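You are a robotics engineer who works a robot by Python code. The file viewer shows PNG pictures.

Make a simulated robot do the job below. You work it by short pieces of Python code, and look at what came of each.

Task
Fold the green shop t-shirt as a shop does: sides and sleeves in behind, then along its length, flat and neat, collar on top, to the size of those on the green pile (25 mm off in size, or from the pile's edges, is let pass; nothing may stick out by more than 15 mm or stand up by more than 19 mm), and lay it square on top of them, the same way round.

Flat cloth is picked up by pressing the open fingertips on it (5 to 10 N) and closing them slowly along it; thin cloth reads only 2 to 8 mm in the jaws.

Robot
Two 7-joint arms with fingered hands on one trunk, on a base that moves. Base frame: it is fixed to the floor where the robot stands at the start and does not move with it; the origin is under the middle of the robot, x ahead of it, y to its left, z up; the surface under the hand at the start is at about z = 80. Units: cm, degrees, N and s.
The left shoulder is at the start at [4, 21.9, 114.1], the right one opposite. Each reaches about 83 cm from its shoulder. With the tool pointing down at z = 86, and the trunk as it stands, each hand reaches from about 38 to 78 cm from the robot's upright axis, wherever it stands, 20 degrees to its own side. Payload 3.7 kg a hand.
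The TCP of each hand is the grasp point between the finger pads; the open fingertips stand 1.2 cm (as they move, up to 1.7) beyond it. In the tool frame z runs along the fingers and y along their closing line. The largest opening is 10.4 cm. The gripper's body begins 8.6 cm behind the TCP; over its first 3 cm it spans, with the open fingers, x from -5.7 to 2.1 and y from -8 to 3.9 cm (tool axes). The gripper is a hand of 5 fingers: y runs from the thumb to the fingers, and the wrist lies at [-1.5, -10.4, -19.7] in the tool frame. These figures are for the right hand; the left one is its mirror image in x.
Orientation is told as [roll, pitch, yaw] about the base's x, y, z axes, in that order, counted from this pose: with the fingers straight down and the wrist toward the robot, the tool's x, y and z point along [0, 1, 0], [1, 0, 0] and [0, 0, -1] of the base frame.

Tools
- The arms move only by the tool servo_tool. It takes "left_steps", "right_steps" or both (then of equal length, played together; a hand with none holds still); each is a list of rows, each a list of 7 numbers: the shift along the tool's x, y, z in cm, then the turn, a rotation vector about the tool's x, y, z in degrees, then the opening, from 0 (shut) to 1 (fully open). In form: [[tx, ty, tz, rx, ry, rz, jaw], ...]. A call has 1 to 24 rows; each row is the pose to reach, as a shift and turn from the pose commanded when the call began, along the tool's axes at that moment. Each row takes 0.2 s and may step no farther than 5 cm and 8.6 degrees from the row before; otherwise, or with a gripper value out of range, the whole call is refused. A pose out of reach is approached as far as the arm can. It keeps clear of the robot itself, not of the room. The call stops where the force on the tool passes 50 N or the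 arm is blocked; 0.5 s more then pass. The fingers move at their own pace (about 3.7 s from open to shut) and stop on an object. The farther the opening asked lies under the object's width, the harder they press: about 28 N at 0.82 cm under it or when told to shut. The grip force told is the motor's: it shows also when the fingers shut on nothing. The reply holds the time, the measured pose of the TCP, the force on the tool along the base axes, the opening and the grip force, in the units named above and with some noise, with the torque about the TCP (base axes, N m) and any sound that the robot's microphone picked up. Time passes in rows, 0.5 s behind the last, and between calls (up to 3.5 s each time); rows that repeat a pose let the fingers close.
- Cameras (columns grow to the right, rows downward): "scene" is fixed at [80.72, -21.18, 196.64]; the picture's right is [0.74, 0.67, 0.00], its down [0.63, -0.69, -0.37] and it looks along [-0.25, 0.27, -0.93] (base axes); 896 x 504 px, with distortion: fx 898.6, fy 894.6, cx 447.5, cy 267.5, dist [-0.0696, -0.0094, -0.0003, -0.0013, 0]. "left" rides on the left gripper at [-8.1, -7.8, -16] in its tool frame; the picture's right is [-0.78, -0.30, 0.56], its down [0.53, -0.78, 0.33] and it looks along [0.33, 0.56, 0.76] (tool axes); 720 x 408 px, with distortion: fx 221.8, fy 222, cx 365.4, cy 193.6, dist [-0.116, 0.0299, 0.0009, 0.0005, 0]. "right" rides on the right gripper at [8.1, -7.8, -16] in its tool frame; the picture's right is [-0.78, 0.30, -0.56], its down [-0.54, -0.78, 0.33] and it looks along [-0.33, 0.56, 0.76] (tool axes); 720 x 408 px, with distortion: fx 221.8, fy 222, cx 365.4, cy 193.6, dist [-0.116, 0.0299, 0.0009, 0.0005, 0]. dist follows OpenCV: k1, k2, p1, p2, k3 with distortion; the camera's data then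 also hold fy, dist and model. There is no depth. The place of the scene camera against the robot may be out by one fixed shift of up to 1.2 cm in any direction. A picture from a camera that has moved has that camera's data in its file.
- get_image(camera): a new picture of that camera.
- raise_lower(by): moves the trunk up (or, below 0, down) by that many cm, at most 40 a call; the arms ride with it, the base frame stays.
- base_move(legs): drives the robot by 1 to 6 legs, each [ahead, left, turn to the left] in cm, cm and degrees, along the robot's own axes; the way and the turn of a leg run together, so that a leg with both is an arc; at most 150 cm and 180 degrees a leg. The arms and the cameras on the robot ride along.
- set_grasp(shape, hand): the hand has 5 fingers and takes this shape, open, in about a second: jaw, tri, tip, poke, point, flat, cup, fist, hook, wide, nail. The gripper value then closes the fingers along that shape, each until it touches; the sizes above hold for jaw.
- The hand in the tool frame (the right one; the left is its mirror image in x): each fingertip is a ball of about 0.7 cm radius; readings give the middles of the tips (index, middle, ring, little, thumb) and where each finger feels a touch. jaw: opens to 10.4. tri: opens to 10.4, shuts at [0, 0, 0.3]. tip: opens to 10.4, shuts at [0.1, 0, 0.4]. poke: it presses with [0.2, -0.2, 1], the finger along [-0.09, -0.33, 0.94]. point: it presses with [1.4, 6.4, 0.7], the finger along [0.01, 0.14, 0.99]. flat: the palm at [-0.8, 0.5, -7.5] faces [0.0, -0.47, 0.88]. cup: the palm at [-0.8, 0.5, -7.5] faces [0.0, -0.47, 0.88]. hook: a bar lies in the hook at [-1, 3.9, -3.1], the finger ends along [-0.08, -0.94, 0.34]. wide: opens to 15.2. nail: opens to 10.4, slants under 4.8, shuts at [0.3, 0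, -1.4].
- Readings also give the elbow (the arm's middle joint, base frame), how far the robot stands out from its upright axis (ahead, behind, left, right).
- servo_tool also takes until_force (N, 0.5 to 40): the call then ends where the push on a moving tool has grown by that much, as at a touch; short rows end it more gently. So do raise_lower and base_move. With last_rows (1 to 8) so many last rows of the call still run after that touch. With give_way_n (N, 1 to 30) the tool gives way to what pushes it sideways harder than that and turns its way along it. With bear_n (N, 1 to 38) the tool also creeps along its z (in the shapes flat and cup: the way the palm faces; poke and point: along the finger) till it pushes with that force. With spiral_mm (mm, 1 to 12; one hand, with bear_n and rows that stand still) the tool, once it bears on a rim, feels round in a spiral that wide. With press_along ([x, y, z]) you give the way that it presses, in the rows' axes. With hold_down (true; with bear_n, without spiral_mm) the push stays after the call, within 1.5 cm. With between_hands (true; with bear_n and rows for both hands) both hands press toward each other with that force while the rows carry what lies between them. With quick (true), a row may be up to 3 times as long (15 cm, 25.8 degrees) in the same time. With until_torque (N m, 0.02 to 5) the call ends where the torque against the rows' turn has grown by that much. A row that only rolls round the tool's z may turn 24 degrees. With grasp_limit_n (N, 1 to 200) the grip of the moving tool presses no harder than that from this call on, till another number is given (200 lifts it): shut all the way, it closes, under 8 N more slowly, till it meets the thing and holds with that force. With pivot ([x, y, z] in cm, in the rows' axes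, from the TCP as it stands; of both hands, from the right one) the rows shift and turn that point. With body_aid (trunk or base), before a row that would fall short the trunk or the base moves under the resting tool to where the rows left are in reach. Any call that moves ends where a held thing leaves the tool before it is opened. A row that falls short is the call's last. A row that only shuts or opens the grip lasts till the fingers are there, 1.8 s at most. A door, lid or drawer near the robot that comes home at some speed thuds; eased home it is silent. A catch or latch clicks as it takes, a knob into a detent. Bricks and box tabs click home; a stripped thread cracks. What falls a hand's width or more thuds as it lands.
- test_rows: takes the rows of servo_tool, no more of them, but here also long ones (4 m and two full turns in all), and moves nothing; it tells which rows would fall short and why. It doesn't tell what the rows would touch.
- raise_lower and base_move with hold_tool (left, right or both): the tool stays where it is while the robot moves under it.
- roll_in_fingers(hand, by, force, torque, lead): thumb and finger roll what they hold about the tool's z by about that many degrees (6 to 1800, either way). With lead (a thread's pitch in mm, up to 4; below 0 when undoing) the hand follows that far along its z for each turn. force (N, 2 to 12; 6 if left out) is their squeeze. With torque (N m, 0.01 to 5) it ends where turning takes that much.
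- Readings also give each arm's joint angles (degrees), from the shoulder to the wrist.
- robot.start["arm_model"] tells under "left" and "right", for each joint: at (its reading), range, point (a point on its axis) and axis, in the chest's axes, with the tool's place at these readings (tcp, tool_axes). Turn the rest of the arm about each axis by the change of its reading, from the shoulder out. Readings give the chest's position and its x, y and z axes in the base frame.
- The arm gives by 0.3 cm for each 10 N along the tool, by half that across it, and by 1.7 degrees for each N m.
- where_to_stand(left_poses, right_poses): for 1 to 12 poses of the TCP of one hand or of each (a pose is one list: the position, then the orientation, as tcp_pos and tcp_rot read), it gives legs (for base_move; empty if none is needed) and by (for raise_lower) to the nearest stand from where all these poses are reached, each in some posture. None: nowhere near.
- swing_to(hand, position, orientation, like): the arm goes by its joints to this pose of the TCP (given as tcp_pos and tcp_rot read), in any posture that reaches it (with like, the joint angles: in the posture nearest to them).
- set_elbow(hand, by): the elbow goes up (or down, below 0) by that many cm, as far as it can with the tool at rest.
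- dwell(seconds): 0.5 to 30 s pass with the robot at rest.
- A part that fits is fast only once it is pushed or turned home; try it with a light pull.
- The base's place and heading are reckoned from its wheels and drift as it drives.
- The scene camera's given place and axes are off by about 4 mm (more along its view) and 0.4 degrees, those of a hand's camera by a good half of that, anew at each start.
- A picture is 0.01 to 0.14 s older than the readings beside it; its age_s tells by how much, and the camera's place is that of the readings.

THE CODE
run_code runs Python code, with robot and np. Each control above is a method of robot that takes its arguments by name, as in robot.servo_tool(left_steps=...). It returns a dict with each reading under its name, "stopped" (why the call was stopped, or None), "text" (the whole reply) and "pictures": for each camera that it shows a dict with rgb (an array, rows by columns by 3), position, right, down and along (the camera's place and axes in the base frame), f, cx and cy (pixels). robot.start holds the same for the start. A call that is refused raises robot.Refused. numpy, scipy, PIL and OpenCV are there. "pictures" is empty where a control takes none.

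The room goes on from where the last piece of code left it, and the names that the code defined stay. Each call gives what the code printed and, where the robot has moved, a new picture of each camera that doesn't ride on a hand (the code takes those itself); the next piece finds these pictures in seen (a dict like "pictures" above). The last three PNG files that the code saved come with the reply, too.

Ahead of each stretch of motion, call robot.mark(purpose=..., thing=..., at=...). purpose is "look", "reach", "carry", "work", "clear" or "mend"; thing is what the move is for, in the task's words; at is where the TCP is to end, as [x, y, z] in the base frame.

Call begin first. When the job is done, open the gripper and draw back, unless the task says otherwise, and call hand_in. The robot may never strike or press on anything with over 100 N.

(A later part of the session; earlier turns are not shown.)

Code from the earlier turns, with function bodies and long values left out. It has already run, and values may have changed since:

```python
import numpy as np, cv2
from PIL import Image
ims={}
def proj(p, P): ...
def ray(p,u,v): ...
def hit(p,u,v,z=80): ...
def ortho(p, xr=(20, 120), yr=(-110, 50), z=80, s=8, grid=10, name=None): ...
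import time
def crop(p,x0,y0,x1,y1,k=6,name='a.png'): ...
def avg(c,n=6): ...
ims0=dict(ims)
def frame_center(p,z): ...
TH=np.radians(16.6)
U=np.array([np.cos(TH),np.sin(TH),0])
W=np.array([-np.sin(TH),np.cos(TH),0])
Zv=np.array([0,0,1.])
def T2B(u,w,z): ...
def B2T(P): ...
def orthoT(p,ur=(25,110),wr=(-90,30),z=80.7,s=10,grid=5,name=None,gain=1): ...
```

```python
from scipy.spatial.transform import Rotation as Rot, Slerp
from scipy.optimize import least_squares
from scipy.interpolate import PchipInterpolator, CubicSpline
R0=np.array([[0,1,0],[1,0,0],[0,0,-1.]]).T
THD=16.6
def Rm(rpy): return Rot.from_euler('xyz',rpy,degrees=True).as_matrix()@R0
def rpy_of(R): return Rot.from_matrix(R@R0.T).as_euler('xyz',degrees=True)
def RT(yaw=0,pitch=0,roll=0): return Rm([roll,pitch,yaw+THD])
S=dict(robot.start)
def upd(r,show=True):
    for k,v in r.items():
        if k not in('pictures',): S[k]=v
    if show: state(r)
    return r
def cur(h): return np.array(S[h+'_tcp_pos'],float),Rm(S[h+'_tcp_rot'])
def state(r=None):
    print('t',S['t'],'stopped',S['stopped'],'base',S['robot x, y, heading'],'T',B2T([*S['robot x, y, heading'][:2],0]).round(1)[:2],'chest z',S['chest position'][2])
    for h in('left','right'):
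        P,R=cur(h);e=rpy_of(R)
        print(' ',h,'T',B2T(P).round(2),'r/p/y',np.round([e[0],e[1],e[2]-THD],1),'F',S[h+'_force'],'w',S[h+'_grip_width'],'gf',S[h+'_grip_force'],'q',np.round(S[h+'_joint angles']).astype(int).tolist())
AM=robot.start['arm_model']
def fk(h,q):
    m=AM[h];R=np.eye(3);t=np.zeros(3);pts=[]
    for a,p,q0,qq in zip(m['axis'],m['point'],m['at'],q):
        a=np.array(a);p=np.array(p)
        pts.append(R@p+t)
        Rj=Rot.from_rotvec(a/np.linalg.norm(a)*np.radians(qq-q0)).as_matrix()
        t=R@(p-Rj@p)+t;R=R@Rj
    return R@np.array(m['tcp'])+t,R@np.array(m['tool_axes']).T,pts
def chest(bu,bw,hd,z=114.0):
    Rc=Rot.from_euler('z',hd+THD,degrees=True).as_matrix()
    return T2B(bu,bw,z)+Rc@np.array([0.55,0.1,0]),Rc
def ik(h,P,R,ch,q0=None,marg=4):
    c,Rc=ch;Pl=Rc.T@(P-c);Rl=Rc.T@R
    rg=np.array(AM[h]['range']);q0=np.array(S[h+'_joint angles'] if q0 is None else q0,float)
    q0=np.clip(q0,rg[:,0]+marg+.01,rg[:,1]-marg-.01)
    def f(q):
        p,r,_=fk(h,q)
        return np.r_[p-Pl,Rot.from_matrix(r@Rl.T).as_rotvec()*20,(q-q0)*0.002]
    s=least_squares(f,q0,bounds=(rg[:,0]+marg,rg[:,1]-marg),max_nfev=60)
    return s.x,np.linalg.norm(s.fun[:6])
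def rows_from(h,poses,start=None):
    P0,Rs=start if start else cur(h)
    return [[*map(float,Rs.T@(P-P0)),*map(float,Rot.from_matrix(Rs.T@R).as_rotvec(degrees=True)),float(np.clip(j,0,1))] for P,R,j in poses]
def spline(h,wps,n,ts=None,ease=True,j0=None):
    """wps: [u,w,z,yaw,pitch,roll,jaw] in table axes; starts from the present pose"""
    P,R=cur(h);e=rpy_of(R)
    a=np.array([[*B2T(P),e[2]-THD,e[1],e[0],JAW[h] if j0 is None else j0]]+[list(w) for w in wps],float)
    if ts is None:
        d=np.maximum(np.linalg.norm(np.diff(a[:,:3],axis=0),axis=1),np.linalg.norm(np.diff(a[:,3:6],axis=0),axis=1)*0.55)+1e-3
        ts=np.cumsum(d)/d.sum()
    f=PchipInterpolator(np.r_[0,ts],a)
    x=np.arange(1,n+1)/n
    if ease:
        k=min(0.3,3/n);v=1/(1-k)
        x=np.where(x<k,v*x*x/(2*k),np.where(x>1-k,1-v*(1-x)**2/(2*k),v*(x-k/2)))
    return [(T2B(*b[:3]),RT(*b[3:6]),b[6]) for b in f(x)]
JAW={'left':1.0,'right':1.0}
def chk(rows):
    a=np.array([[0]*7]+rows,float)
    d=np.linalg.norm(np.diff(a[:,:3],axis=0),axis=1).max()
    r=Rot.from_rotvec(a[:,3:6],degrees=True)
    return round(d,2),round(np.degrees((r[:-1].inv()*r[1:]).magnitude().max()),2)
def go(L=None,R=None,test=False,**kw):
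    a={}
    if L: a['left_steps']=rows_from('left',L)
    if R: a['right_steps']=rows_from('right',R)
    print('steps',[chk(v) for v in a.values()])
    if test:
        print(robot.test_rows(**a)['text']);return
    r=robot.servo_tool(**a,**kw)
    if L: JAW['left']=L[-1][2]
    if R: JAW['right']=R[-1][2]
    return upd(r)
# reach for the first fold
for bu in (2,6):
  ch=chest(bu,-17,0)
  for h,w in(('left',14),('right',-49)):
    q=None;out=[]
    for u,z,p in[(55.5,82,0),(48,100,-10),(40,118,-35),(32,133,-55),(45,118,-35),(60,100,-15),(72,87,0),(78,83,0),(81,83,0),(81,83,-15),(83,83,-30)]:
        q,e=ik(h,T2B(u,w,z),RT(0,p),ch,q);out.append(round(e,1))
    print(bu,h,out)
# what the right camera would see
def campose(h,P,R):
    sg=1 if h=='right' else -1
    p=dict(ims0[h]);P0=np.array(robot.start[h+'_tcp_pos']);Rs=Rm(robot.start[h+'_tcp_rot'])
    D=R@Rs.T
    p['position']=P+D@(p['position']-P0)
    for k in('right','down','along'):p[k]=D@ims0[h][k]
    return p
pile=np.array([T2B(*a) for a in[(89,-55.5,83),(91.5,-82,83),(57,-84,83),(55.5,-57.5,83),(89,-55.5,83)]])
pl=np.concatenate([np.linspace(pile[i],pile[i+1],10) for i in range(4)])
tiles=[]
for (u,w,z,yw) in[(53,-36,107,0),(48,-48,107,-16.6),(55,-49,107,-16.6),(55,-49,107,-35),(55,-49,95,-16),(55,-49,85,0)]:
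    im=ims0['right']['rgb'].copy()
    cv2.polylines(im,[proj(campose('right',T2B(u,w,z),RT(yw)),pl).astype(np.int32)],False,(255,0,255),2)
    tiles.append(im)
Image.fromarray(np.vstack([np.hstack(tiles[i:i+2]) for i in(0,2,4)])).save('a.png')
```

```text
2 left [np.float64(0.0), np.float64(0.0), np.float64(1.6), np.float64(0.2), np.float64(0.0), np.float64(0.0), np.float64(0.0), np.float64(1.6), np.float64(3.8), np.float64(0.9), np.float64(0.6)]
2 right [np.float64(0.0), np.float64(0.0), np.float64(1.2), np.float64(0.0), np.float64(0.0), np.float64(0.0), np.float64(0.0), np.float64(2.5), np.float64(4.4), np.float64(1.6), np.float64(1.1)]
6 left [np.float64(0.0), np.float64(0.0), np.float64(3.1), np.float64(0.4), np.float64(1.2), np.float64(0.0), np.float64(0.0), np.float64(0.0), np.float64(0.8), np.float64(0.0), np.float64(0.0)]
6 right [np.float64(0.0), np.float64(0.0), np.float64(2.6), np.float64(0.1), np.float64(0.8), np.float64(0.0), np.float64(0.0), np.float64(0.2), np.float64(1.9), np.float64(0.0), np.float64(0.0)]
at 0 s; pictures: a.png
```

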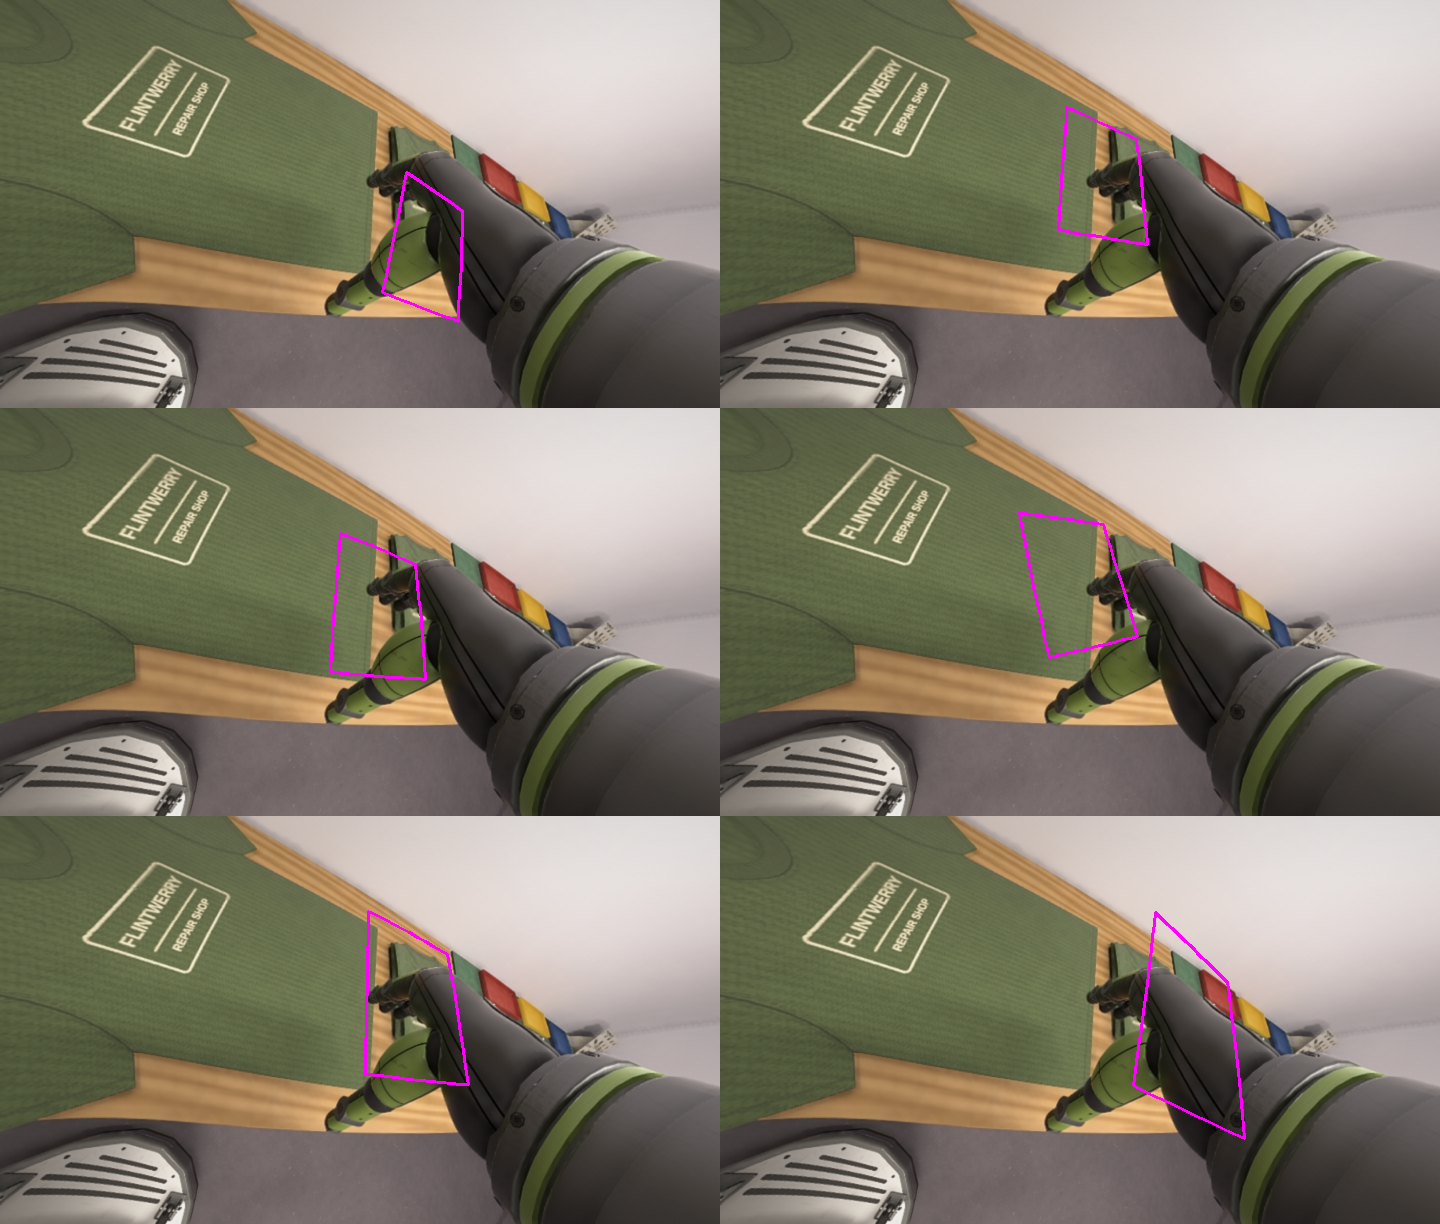

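```python
for z in (10,18,25):
    a=[ortho(ims0[c],xr=(-20,50),yr=(-40,40),z=z,s=6,grid=10) for c in('scene','left','right')]
    Image.fromarray(np.hstack(a)).save(f'z{z}.png')
print(robot.where_to_stand(left_poses=[[*T2B(55.5,14,82),0,0,THD],[*T2B(81,14,83),0,0,THD]],right_poses=[[*T2B(55.5,-49,82),0,0,THD],[*T2B(81,-49,83),0,0,THD]])['text'])
```

```text
legs: [[30.0, -15.0, 0.0]]
by: 0.0
at 0 s; pictures: scene, z10.png, z18.png, z25.png
```

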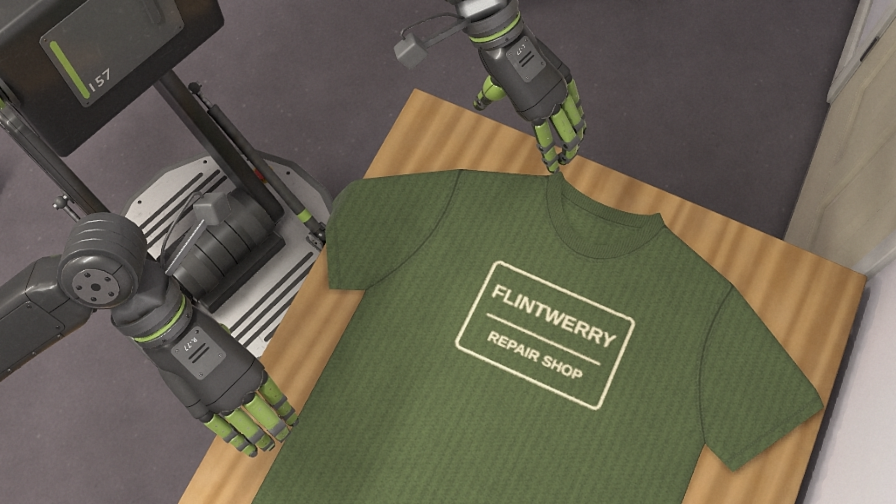

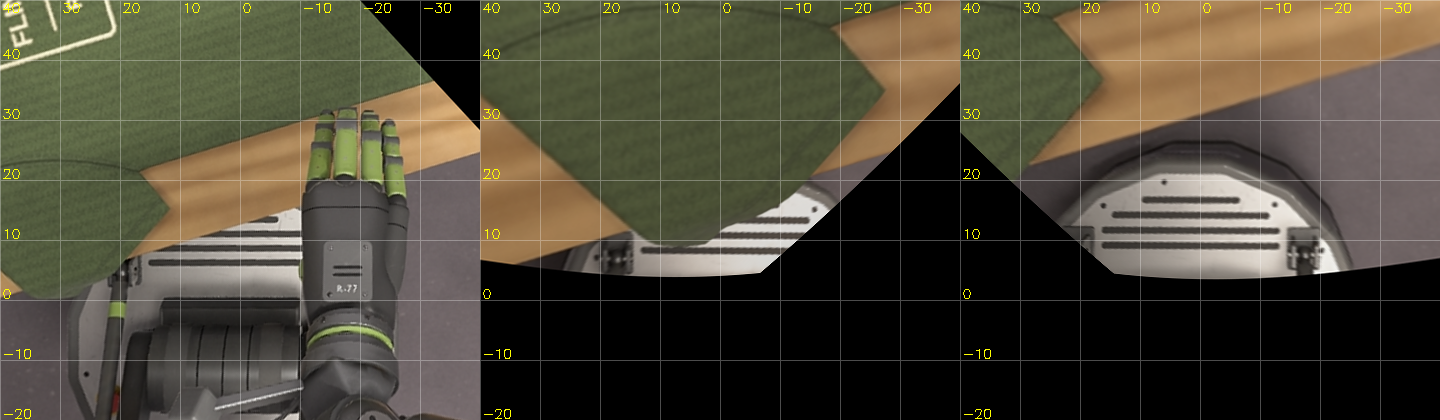

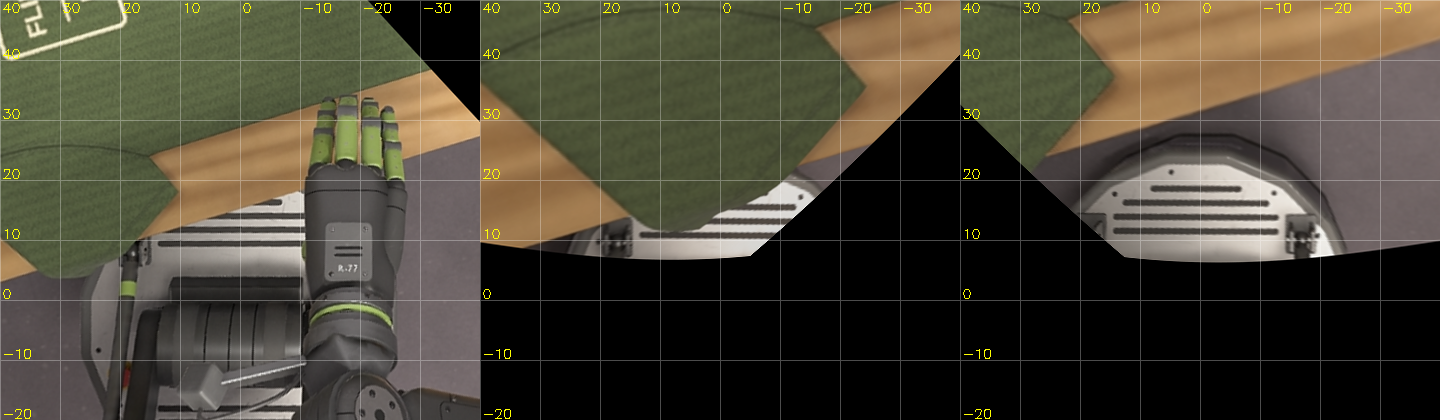

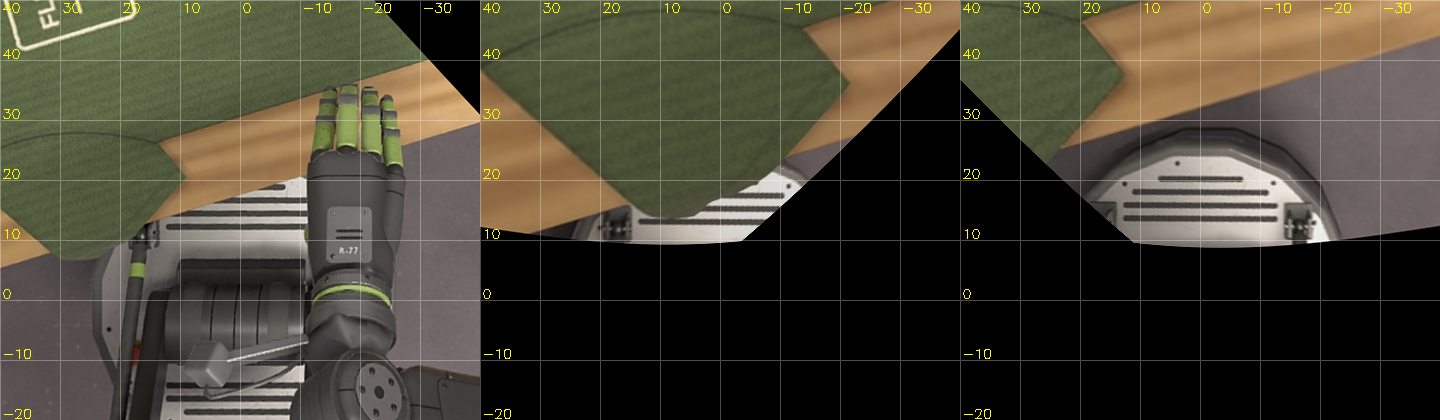

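```python
def leg_to(bu,bw,hd):
    x,y,h=S['robot x, y, heading']
    d=T2B(bu,bw,0)[:2]-np.array([x,y]);dt=hd+THD-h
    a=np.radians(h+dt/2);c,s=np.cos(a),np.sin(a)
    v=np.array([c*d[0]+s*d[1],-s*d[0]+c*d[1]])/np.sinc(np.radians(dt/2)/np.pi)
    return [float(v[0]),float(v[1]),float(dt)]
lg=leg_to(5,-16.5,0);print(lg)
robot.mark(purpose='reach',thing='green t-shirt',at=[float(v) for v in T2B(55.5,13.5,82)])
r=upd(robot.base_move(legs=[lg]))
print(r['text'])
for c in('left','right'):
    ims[c]=avg(c)
orthoT(ims['left'],name='b.png',wr=(-60,30),s=10)
orthoT(ims['right'],name='c.png',wr=(-100,20),s=10)
```

```text
[7.649628443556877, -15.617782212077707, 16.400000000000002]
t 2.1 stopped None base [9.49, -13.45, 16.2] T [  5.3 -15.6] chest z 114.02
  left T [ 56.93   7.34 105.2 ] r/p/y [-0.1  0.3 -0.6] F [-0.1, 0.0, 0.0] w 10.35 gf 0.0 q [72, 48, -44, 109, 58, -100, 44]
  right T [ 56.04 -35.44 107.42] r/p/y [ 0.1 -0.2 -0.4] F [-0.1, -0.1, 0.1] w 10.37 gf 0.0 q [87, 45, -60, 109, -116, 98, -125]
t: 2.1
left_tcp_pos: [52.46, 23.3, 105.2]
left_tcp_rot: [-0.1, 0.3, 16.0]
left_force: [-0.1, 0.0, 0.0]
left_torque: [0.0, -0.02, 0.0]
left_grip_width: 10.35
left_grip_force: 0.0
left_shape: jaw
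left_fingertips: [[-0.63, 5.83, 0.26], [1.08, 5.87, 0.4], [2.83, 6.0, 0.02], [4.25, 5.76, -1.87], [0.0, -5.85, 0.23]]
left_joint angles: [72.0, 47.9, -43.7, 108.9, 58.3, -100.0, 43.6]
left_elbow: [21.9, 35.61, 108.61]
right_tcp_pos: [63.83, -17.95, 107.42]
right_tcp_rot: [0.1, -0.2, 16.2]
right_force: [-0.1, -0.1, 0.1]
right_torque: [0.01, 0.0, 0.0]
right_grip_width: 10.37
right_grip_force: 0.0
right_shape: jaw
right_fingertips: [[0.6, 5.77, 0.33], [-1.12, 5.89, 0.4], [-2.83, 5.93, -0.08], [-4.35, 5.68, -1.87], [-0.03, -5.86, 0.18]]
right_joint angles: [87.1, 44.8, -60.3, 109.3, -116.2, 97.7, -124.7]
right_elbow: [48.2, -47.9, 113.89]
trunk travel left (down, up): [-37.8, 9.4]
robot x, y, heading: [9.49, -13.45, 16.2]
stands out: [59.0, 36.0, 52.0, 50.0]
chest position: [9.87, -14.23, 114.02]
chest axes: [[0.9606, 0.2778, -0.0024], [-0.2778, 0.9606, 0.0001], [0.0024, 0.0006, 1.0]]
at 2 s; pictures: scene, b.png, c.png
```

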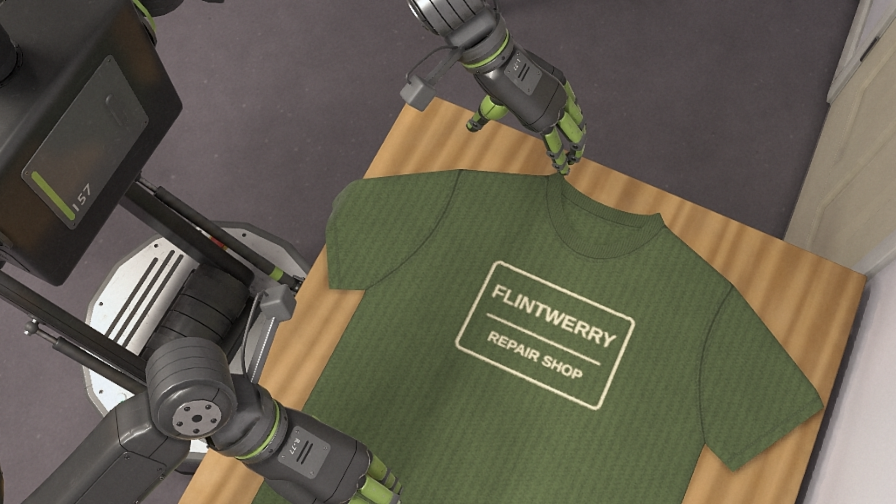

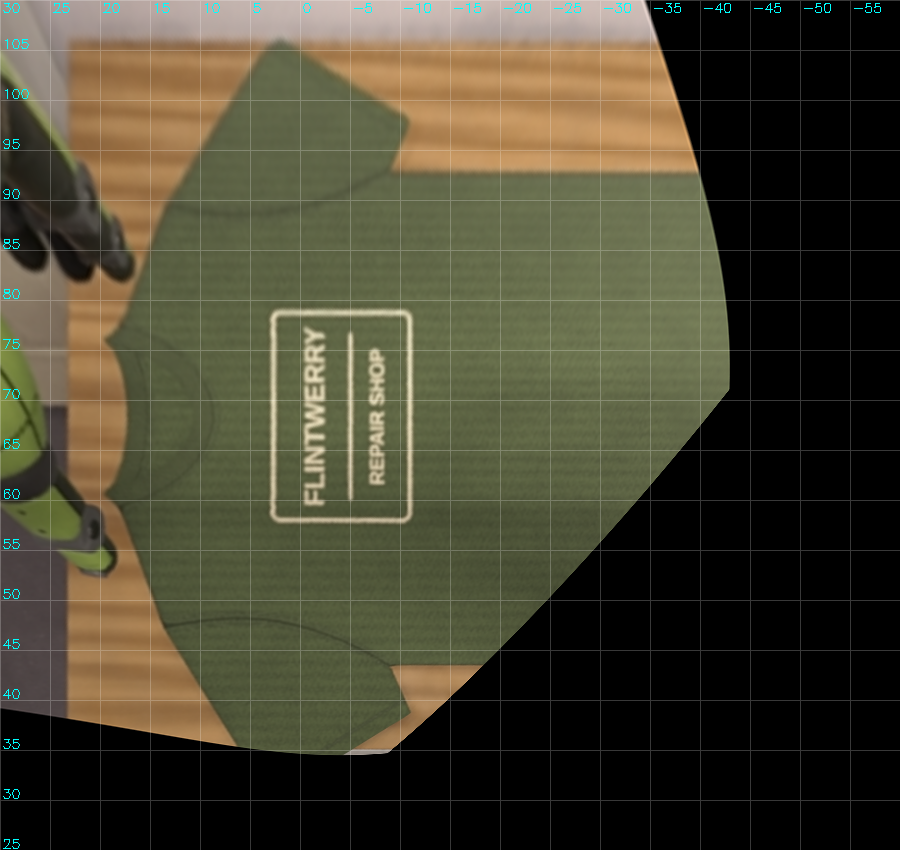

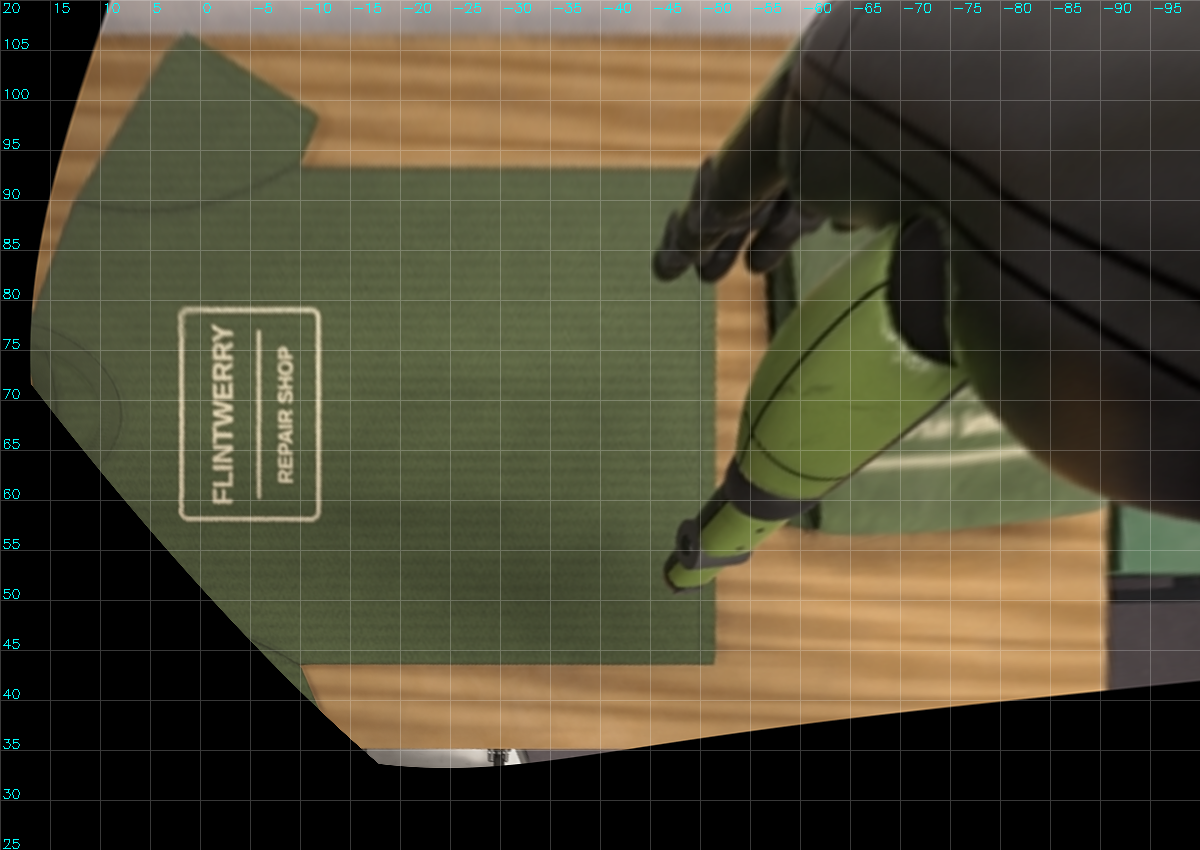

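```python
ims1=dict(ims)
robot.mark(purpose='reach',thing='green t-shirt, near fold line at shoulder and hem',at=[float(v) for v in T2B(55,-48.8,82)])
L=spline('left',[[55,13.5,98,0,0,0,0.55]],9)
R=spline('right',[[54.5,-49,104,-25,0,0,0.55]],9)
r=go(L,R)
for c in('left','right'):
    ims[c]=avg(c)
ims2=dict(ims)
crop(ims['right'],260,60,500,290,5,'a.png')
orthoT(ims['left'],name='b.png',wr=(-20,30),ur=(35,90),s=16)
orthoT(ims['right'],name='c.png',wr=(-95,-40),ur=(45,100),s=18,z=83)
print(S['left_fingertips'],S['right_fingertips'])
```

```text
steps [(np.float64(1.53), np.float64(0.11)), (np.float64(2.23), np.float64(3.9))]
t 5.0 stopped None base [9.48, -13.45, 16.2] T [  5.2 -15.6] chest z 114.02
  left T [54.83 13.5  98.12] r/p/y [ 0.1 -0.1  0. ] F [0.2, -0.3, 0.0] w 5.69 gf 0.0 q [57, 62, -40, 115, 58, -86, 41]
  right T [ 54.35 -49.   104.2 ] r/p/y [  0.    0.1 -24.9] F [-0.1, -0.1, 0.1] w 5.75 gf 0.1 q [82, 61, -60, 112, -121, 100, -115]
[[-0.6, 3.49, 0.43], [1.09, 3.59, 0.42], [2.74, 3.65, 0.03], [4.2, 3.81, -1.25], [0.03, -3.6, 0.27]] [[0.54, 3.59, 0.4], [-1.05, 3.59, 0.33], [-2.65, 3.63, -0.03], [-4.24, 3.76, -1.28], [-0.01, -3.72, 0.34]]
at 5 s; pictures: scene, a.png, b.png, c.png
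```

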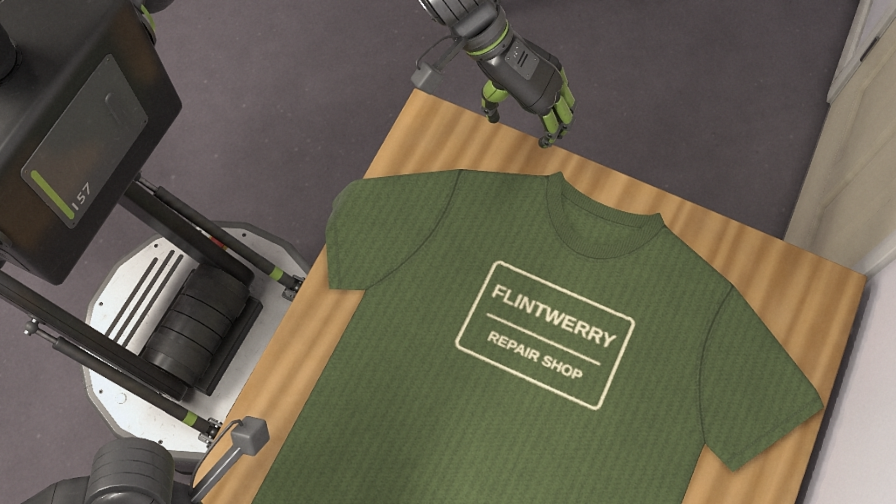

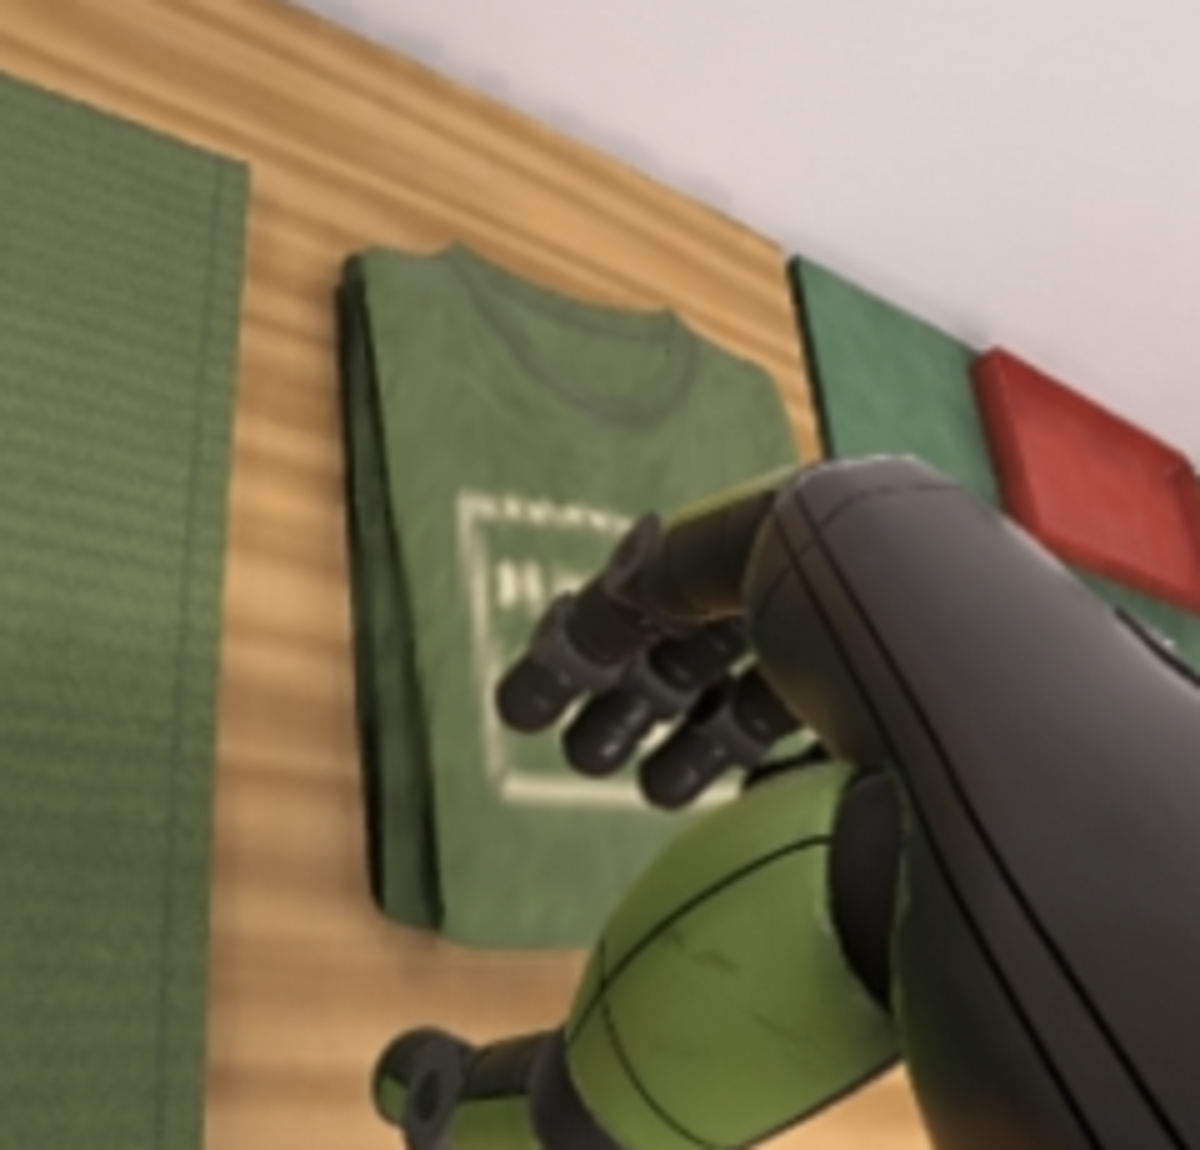

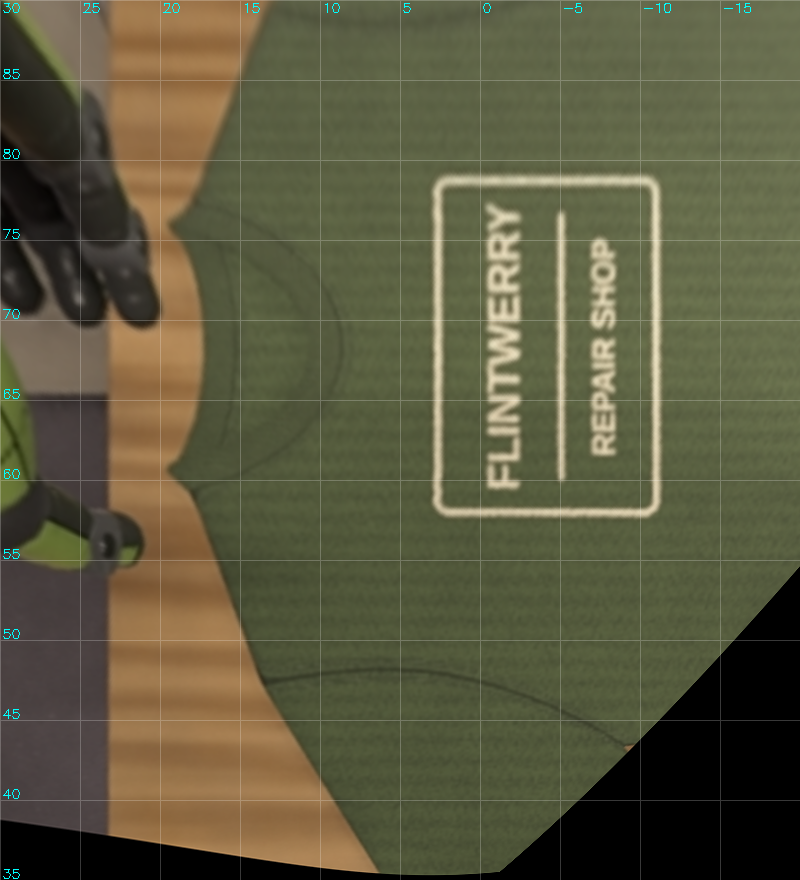

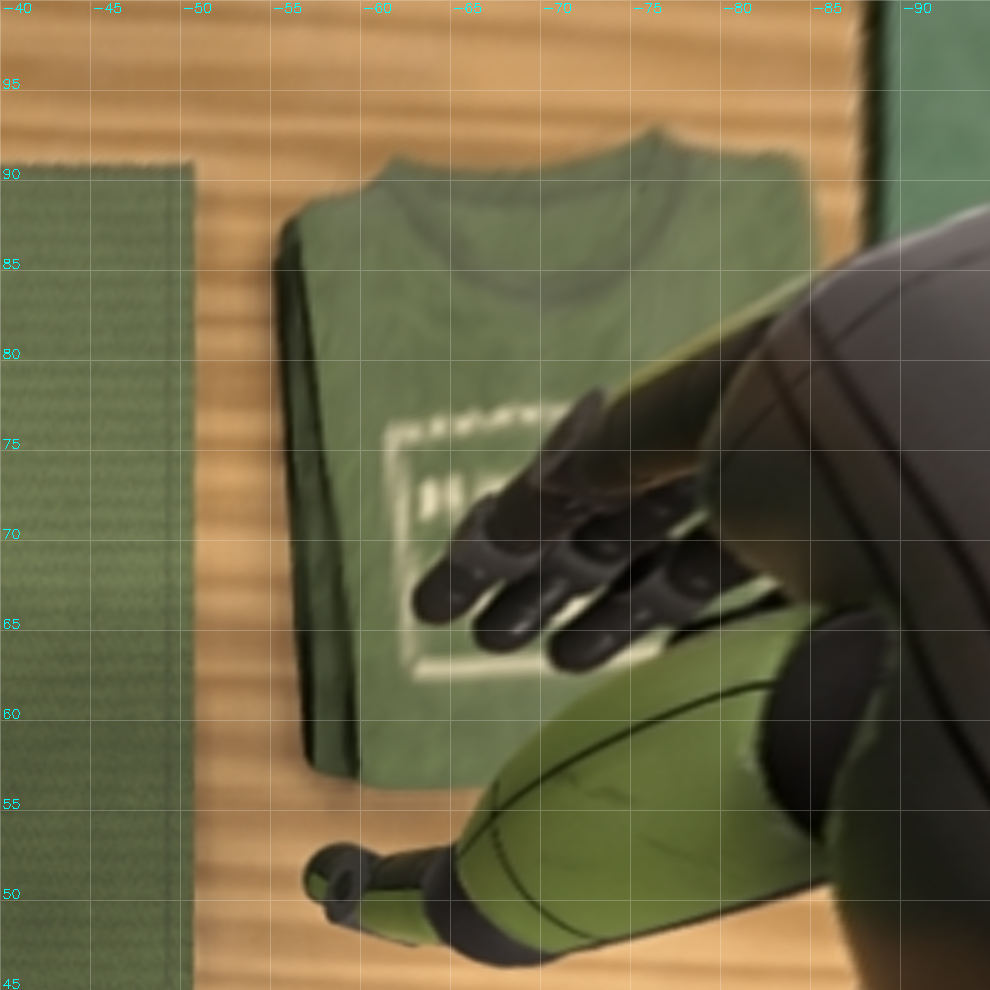

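```python
robot.mark(purpose='reach',thing='green t-shirt, near fold line at shoulder and hem',at=[float(v) for v in T2B(54.3,-48.8,81.7)])
L=spline('left',[[54.3,13.2,88,0,0,0,0.5],[54.3,13.2,82.5,0,0,0,0.5]],11,ts=[0.7,1])
R=spline('right',[[54.3,-48.8,88,0,0,0,0.5],[54.3,-48.8,82.5,0,0,0,0.5]],11,ts=[0.7,1])
r=go(L,R)
still=lambda js:[[0,0,0,0,0,0,float(j)] for j in js]
r=upd(robot.servo_tool(left_steps=still([0.5]*5),right_steps=still([0.5]*5),bear_n=7))
print(r['text'])
def snap(k=2,n=1):
    for c in('left','right'):
        ims[c]=avg(c,n)
        im=Image.fromarray(ims[c]['rgb']);im.resize((720*k,408*k),Image.BICUBIC).save(c+'.png')
snap()
```

```text
steps [(np.float64(2.15), np.float64(0.03)), (np.float64(3.0), np.float64(5.77))]
t 7.4 stopped None base [9.48, -13.45, 16.2] T [  5.2 -15.6] chest z 114.09
  left T [54.31 13.19 82.47] r/p/y [ 0.1 -0.   0.1] F [0.0, -0.2, 0.0] w 5.17 gf 0.0 q [38, 62, -48, 112, 41, -65, 47]
  right T [ 54.38 -48.8   82.43] r/p/y [-0.3  0.   0.1] F [0.0, 0.0, 0.1] w 5.23 gf 0.0 q [55, 68, -70, 109, -134, 56, -130]
t 8.8 stopped None base [9.48, -13.45, 16.2] T [  5.2 -15.6] chest z 114.08
  left T [54.34 13.15 81.42] r/p/y [-0.2 -0.2  0.1] F [-0.2, 0.2, 6.3] w 5.2 gf 0.2 q [37, 61, -49, 111, 40, -63, 47]
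  right T [ 54.4  -48.82  81.72] r/p/y [-0.3 -0.4  0. ] F [0.2, -0.1, 6.6] w 5.25 gf 0.1 q [54, 68, -70, 108, -136, 54, -129]
t: 8.8
left_tcp_pos: [48.32, 28.13, 81.42]
left_tcp_rot: [-0.2, -0.2, 16.7]
left_force: [-0.2, 0.2, 6.3]
left_mean force: [0.2, 0.03, 1.9]
left_torque: [0.04, -0.06, 0.01]
left_grip_width: 5.2
left_grip_force: 0.2
left_shape: jaw
left_fingertips: [[-0.52, 3.28, 0.37], [1.06, 3.36, 0.37], [2.66, 3.38, 0.11], [4.2, 3.52, -1.17], [0.02, -3.44, 0.25]]
left_joint angles: [36.6, 61.3, -48.6, 110.7, 39.8, -63.3, 47.0]
left_elbow: [10.29, 37.0, 101.61]
right_tcp_pos: [66.08, -31.24, 81.72]
right_tcp_rot: [-0.3, -0.4, 16.6]
right_force: [0.2, -0.1, 6.6]
right_mean force: [0.14, -0.16, 3.2]
right_torque: [0.01, -0.04, 0.03]
right_grip_width: 5.25
right_grip_force: 0.1
right_shape: jaw
right_fingertips: [[0.61, 3.35, 0.43], [-1.13, 3.25, 0.33], [-2.74, 3.38, -0.07], [-4.4, 3.64, -1.09], [-0.02, -3.39, 0.29]]
right_joint angles: [53.7, 67.5, -69.8, 108.5, -135.6, 54.4, -129.4]
right_elbow: [38.6, -58.49, 106.51]
left joints allow a turn about the tool's z of: [200.0, -130.0]
right joints allow a turn about the tool's z of: [320.0, -20.0]
trunk travel left (down, up): [-37.8, 9.4]
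robot x, y, heading: [9.48, -13.45, 16.2]
stands out: [56.0, 36.0, 56.0, 58.0]
chest position: [9.62, -14.28, 114.08]
chest axes: [[0.9606, 0.2779, -0.0001], [-0.2779, 0.9606, 0.0001], [0.0002, -0.0001, 1.0]]
at 9 s; pictures: scene, left.png, right.png
```

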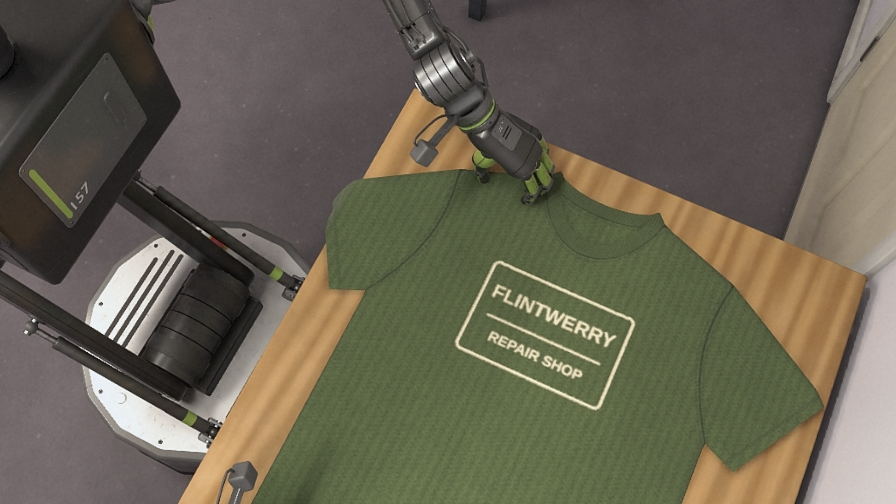

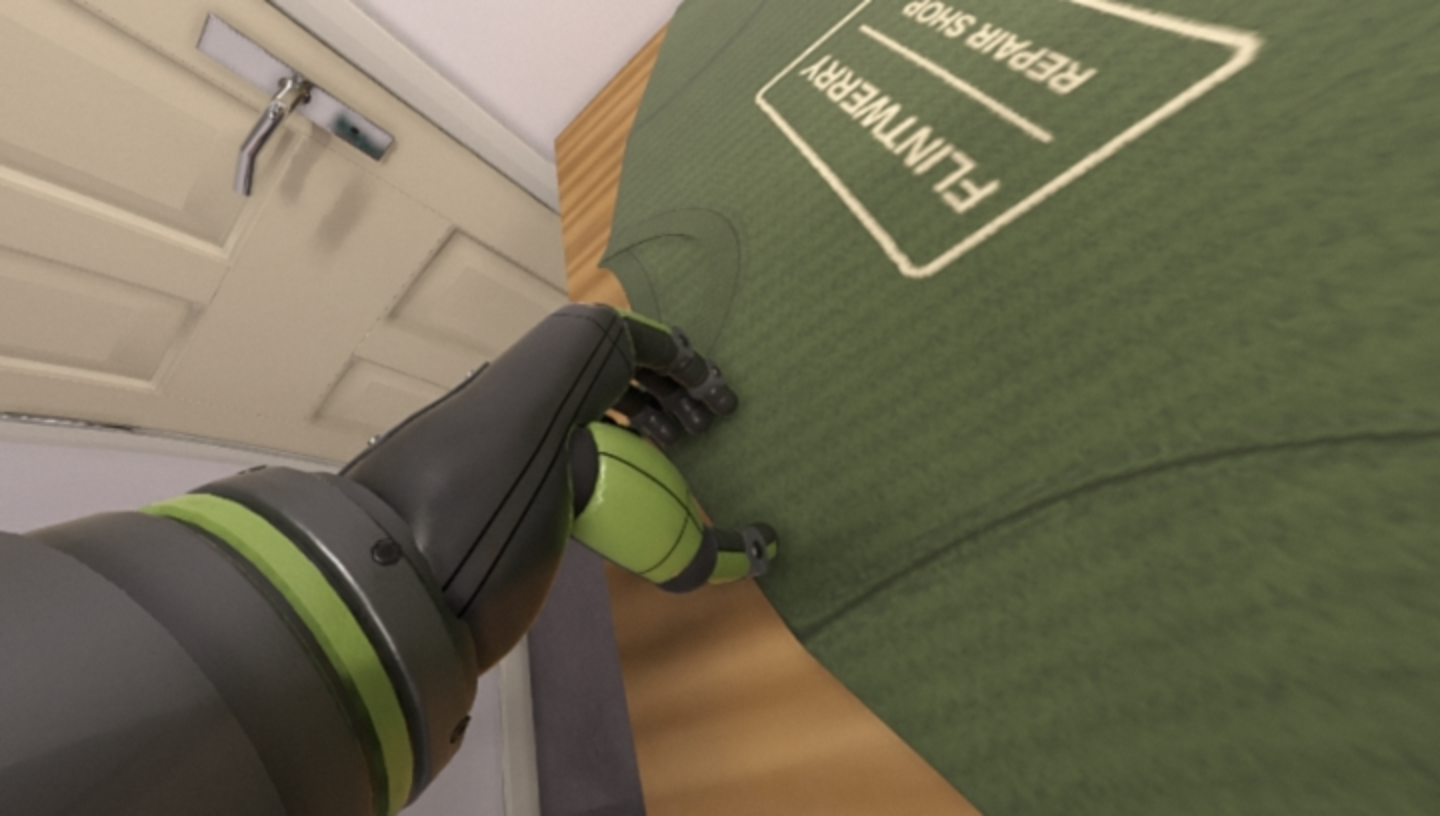

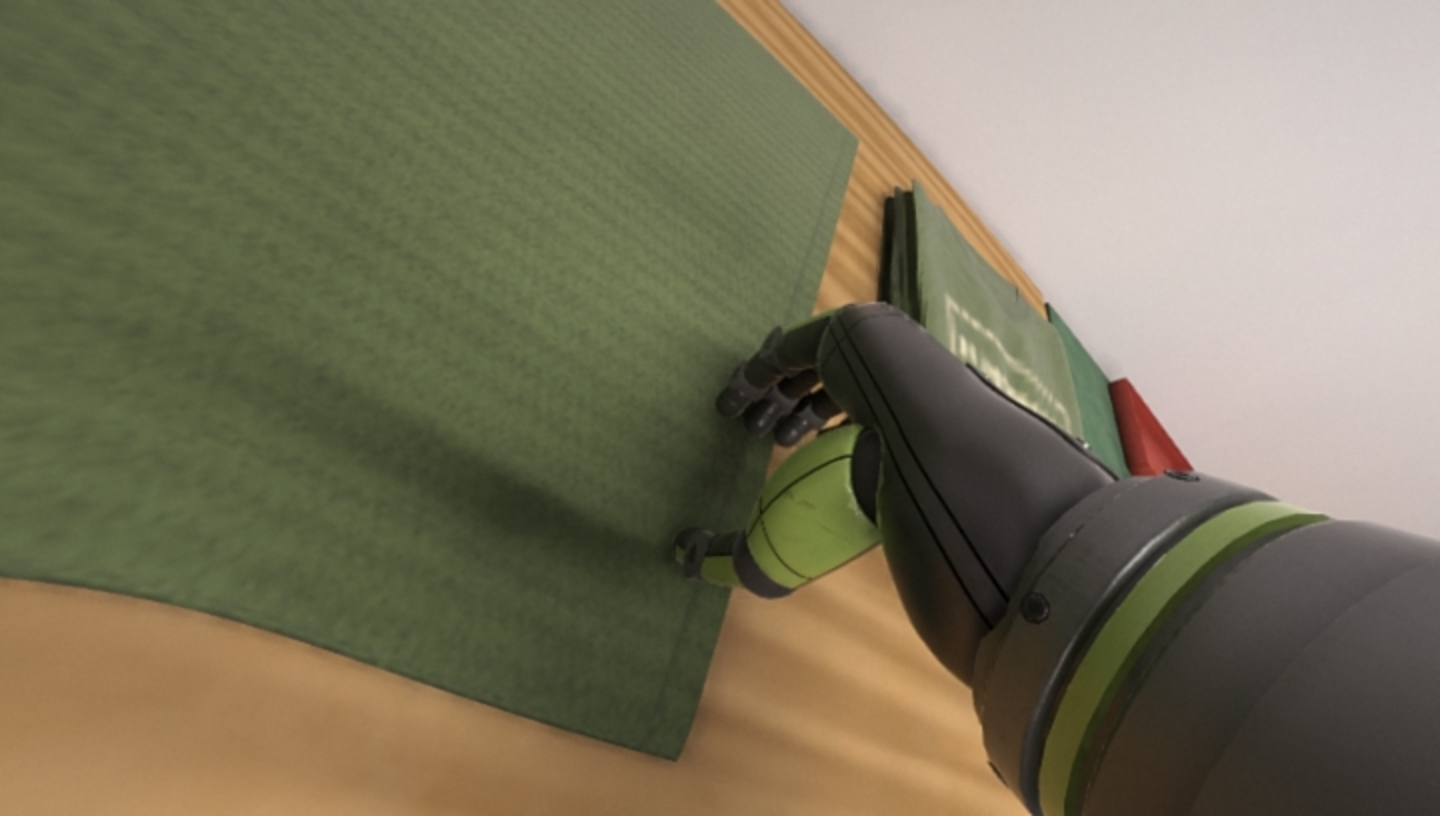

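```python
ims3=dict(ims)
js=list(np.linspace(0.5,0,13)[1:])+[0,0]
t0=time.time()
r=upd(robot.servo_tool(left_steps=still(js),right_steps=still(js),bear_n=7))
JAW.update(left=0,right=0)
print(time.time()-t0);print(r['text'])
snap()
```

```text
t 14.9 stopped None base [9.49, -13.45, 16.2] T [  5.3 -15.6] chest z 114.07
  left T [54.35 12.98 81.37] r/p/y [-0.4 -0.3 -0.1] F [0.4, -2.2, 8.0] w 0.99 gf 28.1 q [36, 61, -48, 111, 40, -63, 47]
  right T [ 54.45 -48.81  81.7 ] r/p/y [-0.1 -0.5  0. ] F [0.9, 1.7, 7.6] w 0.6 gf 28.0 q [54, 68, -70, 108, -136, 54, -129]
50.601829528808594
t: 14.9
left_tcp_pos: [48.38, 27.97, 81.37]
left_tcp_rot: [-0.4, -0.3, 16.5]
left_force: [0.4, -2.2, 8.0]
left_mean force: [0.94, -0.15, 6.86]
left_torque: [0.0, -0.09, -0.04]
left_grip_width: 0.99
left_grip_force: 28.1
left_shape: jaw
left_fingertips: [[-0.38, 1.23, 0.27], [1.21, 1.15, 0.26], [2.68, 0.96, 0.17], [4.29, 1.02, -1.24], [-0.05, -0.31, -0.06]]
left_joint angles: [36.4, 61.1, -48.5, 110.6, 39.6, -63.0, 47.1]
left_elbow: [10.4, 36.9, 101.5]
right_tcp_pos: [66.12, -31.22, 81.7]
right_tcp_rot: [-0.1, -0.5, 16.6]
right_force: [0.9, 1.7, 7.6]
right_mean force: [0.7, 0.26, 6.97]
right_torque: [0.05, -0.01, 0.02]
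right_grip_width: 0.6
right_grip_force: 28.0
right_shape: jaw
right_fingertips: [[0.65, 1.18, 0.37], [-1.19, 0.84, 0.27], [-2.65, 0.67, -0.03], [-4.21, 0.92, -1.14], [0.08, 0.0, 0.02]]
right_joint angles: [53.6, 67.5, -69.8, 108.4, -135.6, 54.1, -129.4]
right_elbow: [38.6, -58.49, 106.51]
left joints allow a turn about the tool's z of: [200.0, -130.0]
right joints allow a turn about the tool's z of: [320.0, -20.0]
trunk travel left (down, up): [-37.8, 9.4]
robot x, y, heading: [9.49, -13.45, 16.2]
stands out: [54.0, 36.0, 56.0, 58.0]
chest position: [9.59, -14.31, 114.07]
chest axes: [[0.9606, 0.2779, 0.0002], [-0.2779, 0.9606, 0.0003], [-0.0001, -0.0004, 1.0]]
at 15 s; pictures: scene, left.png, right.png
```

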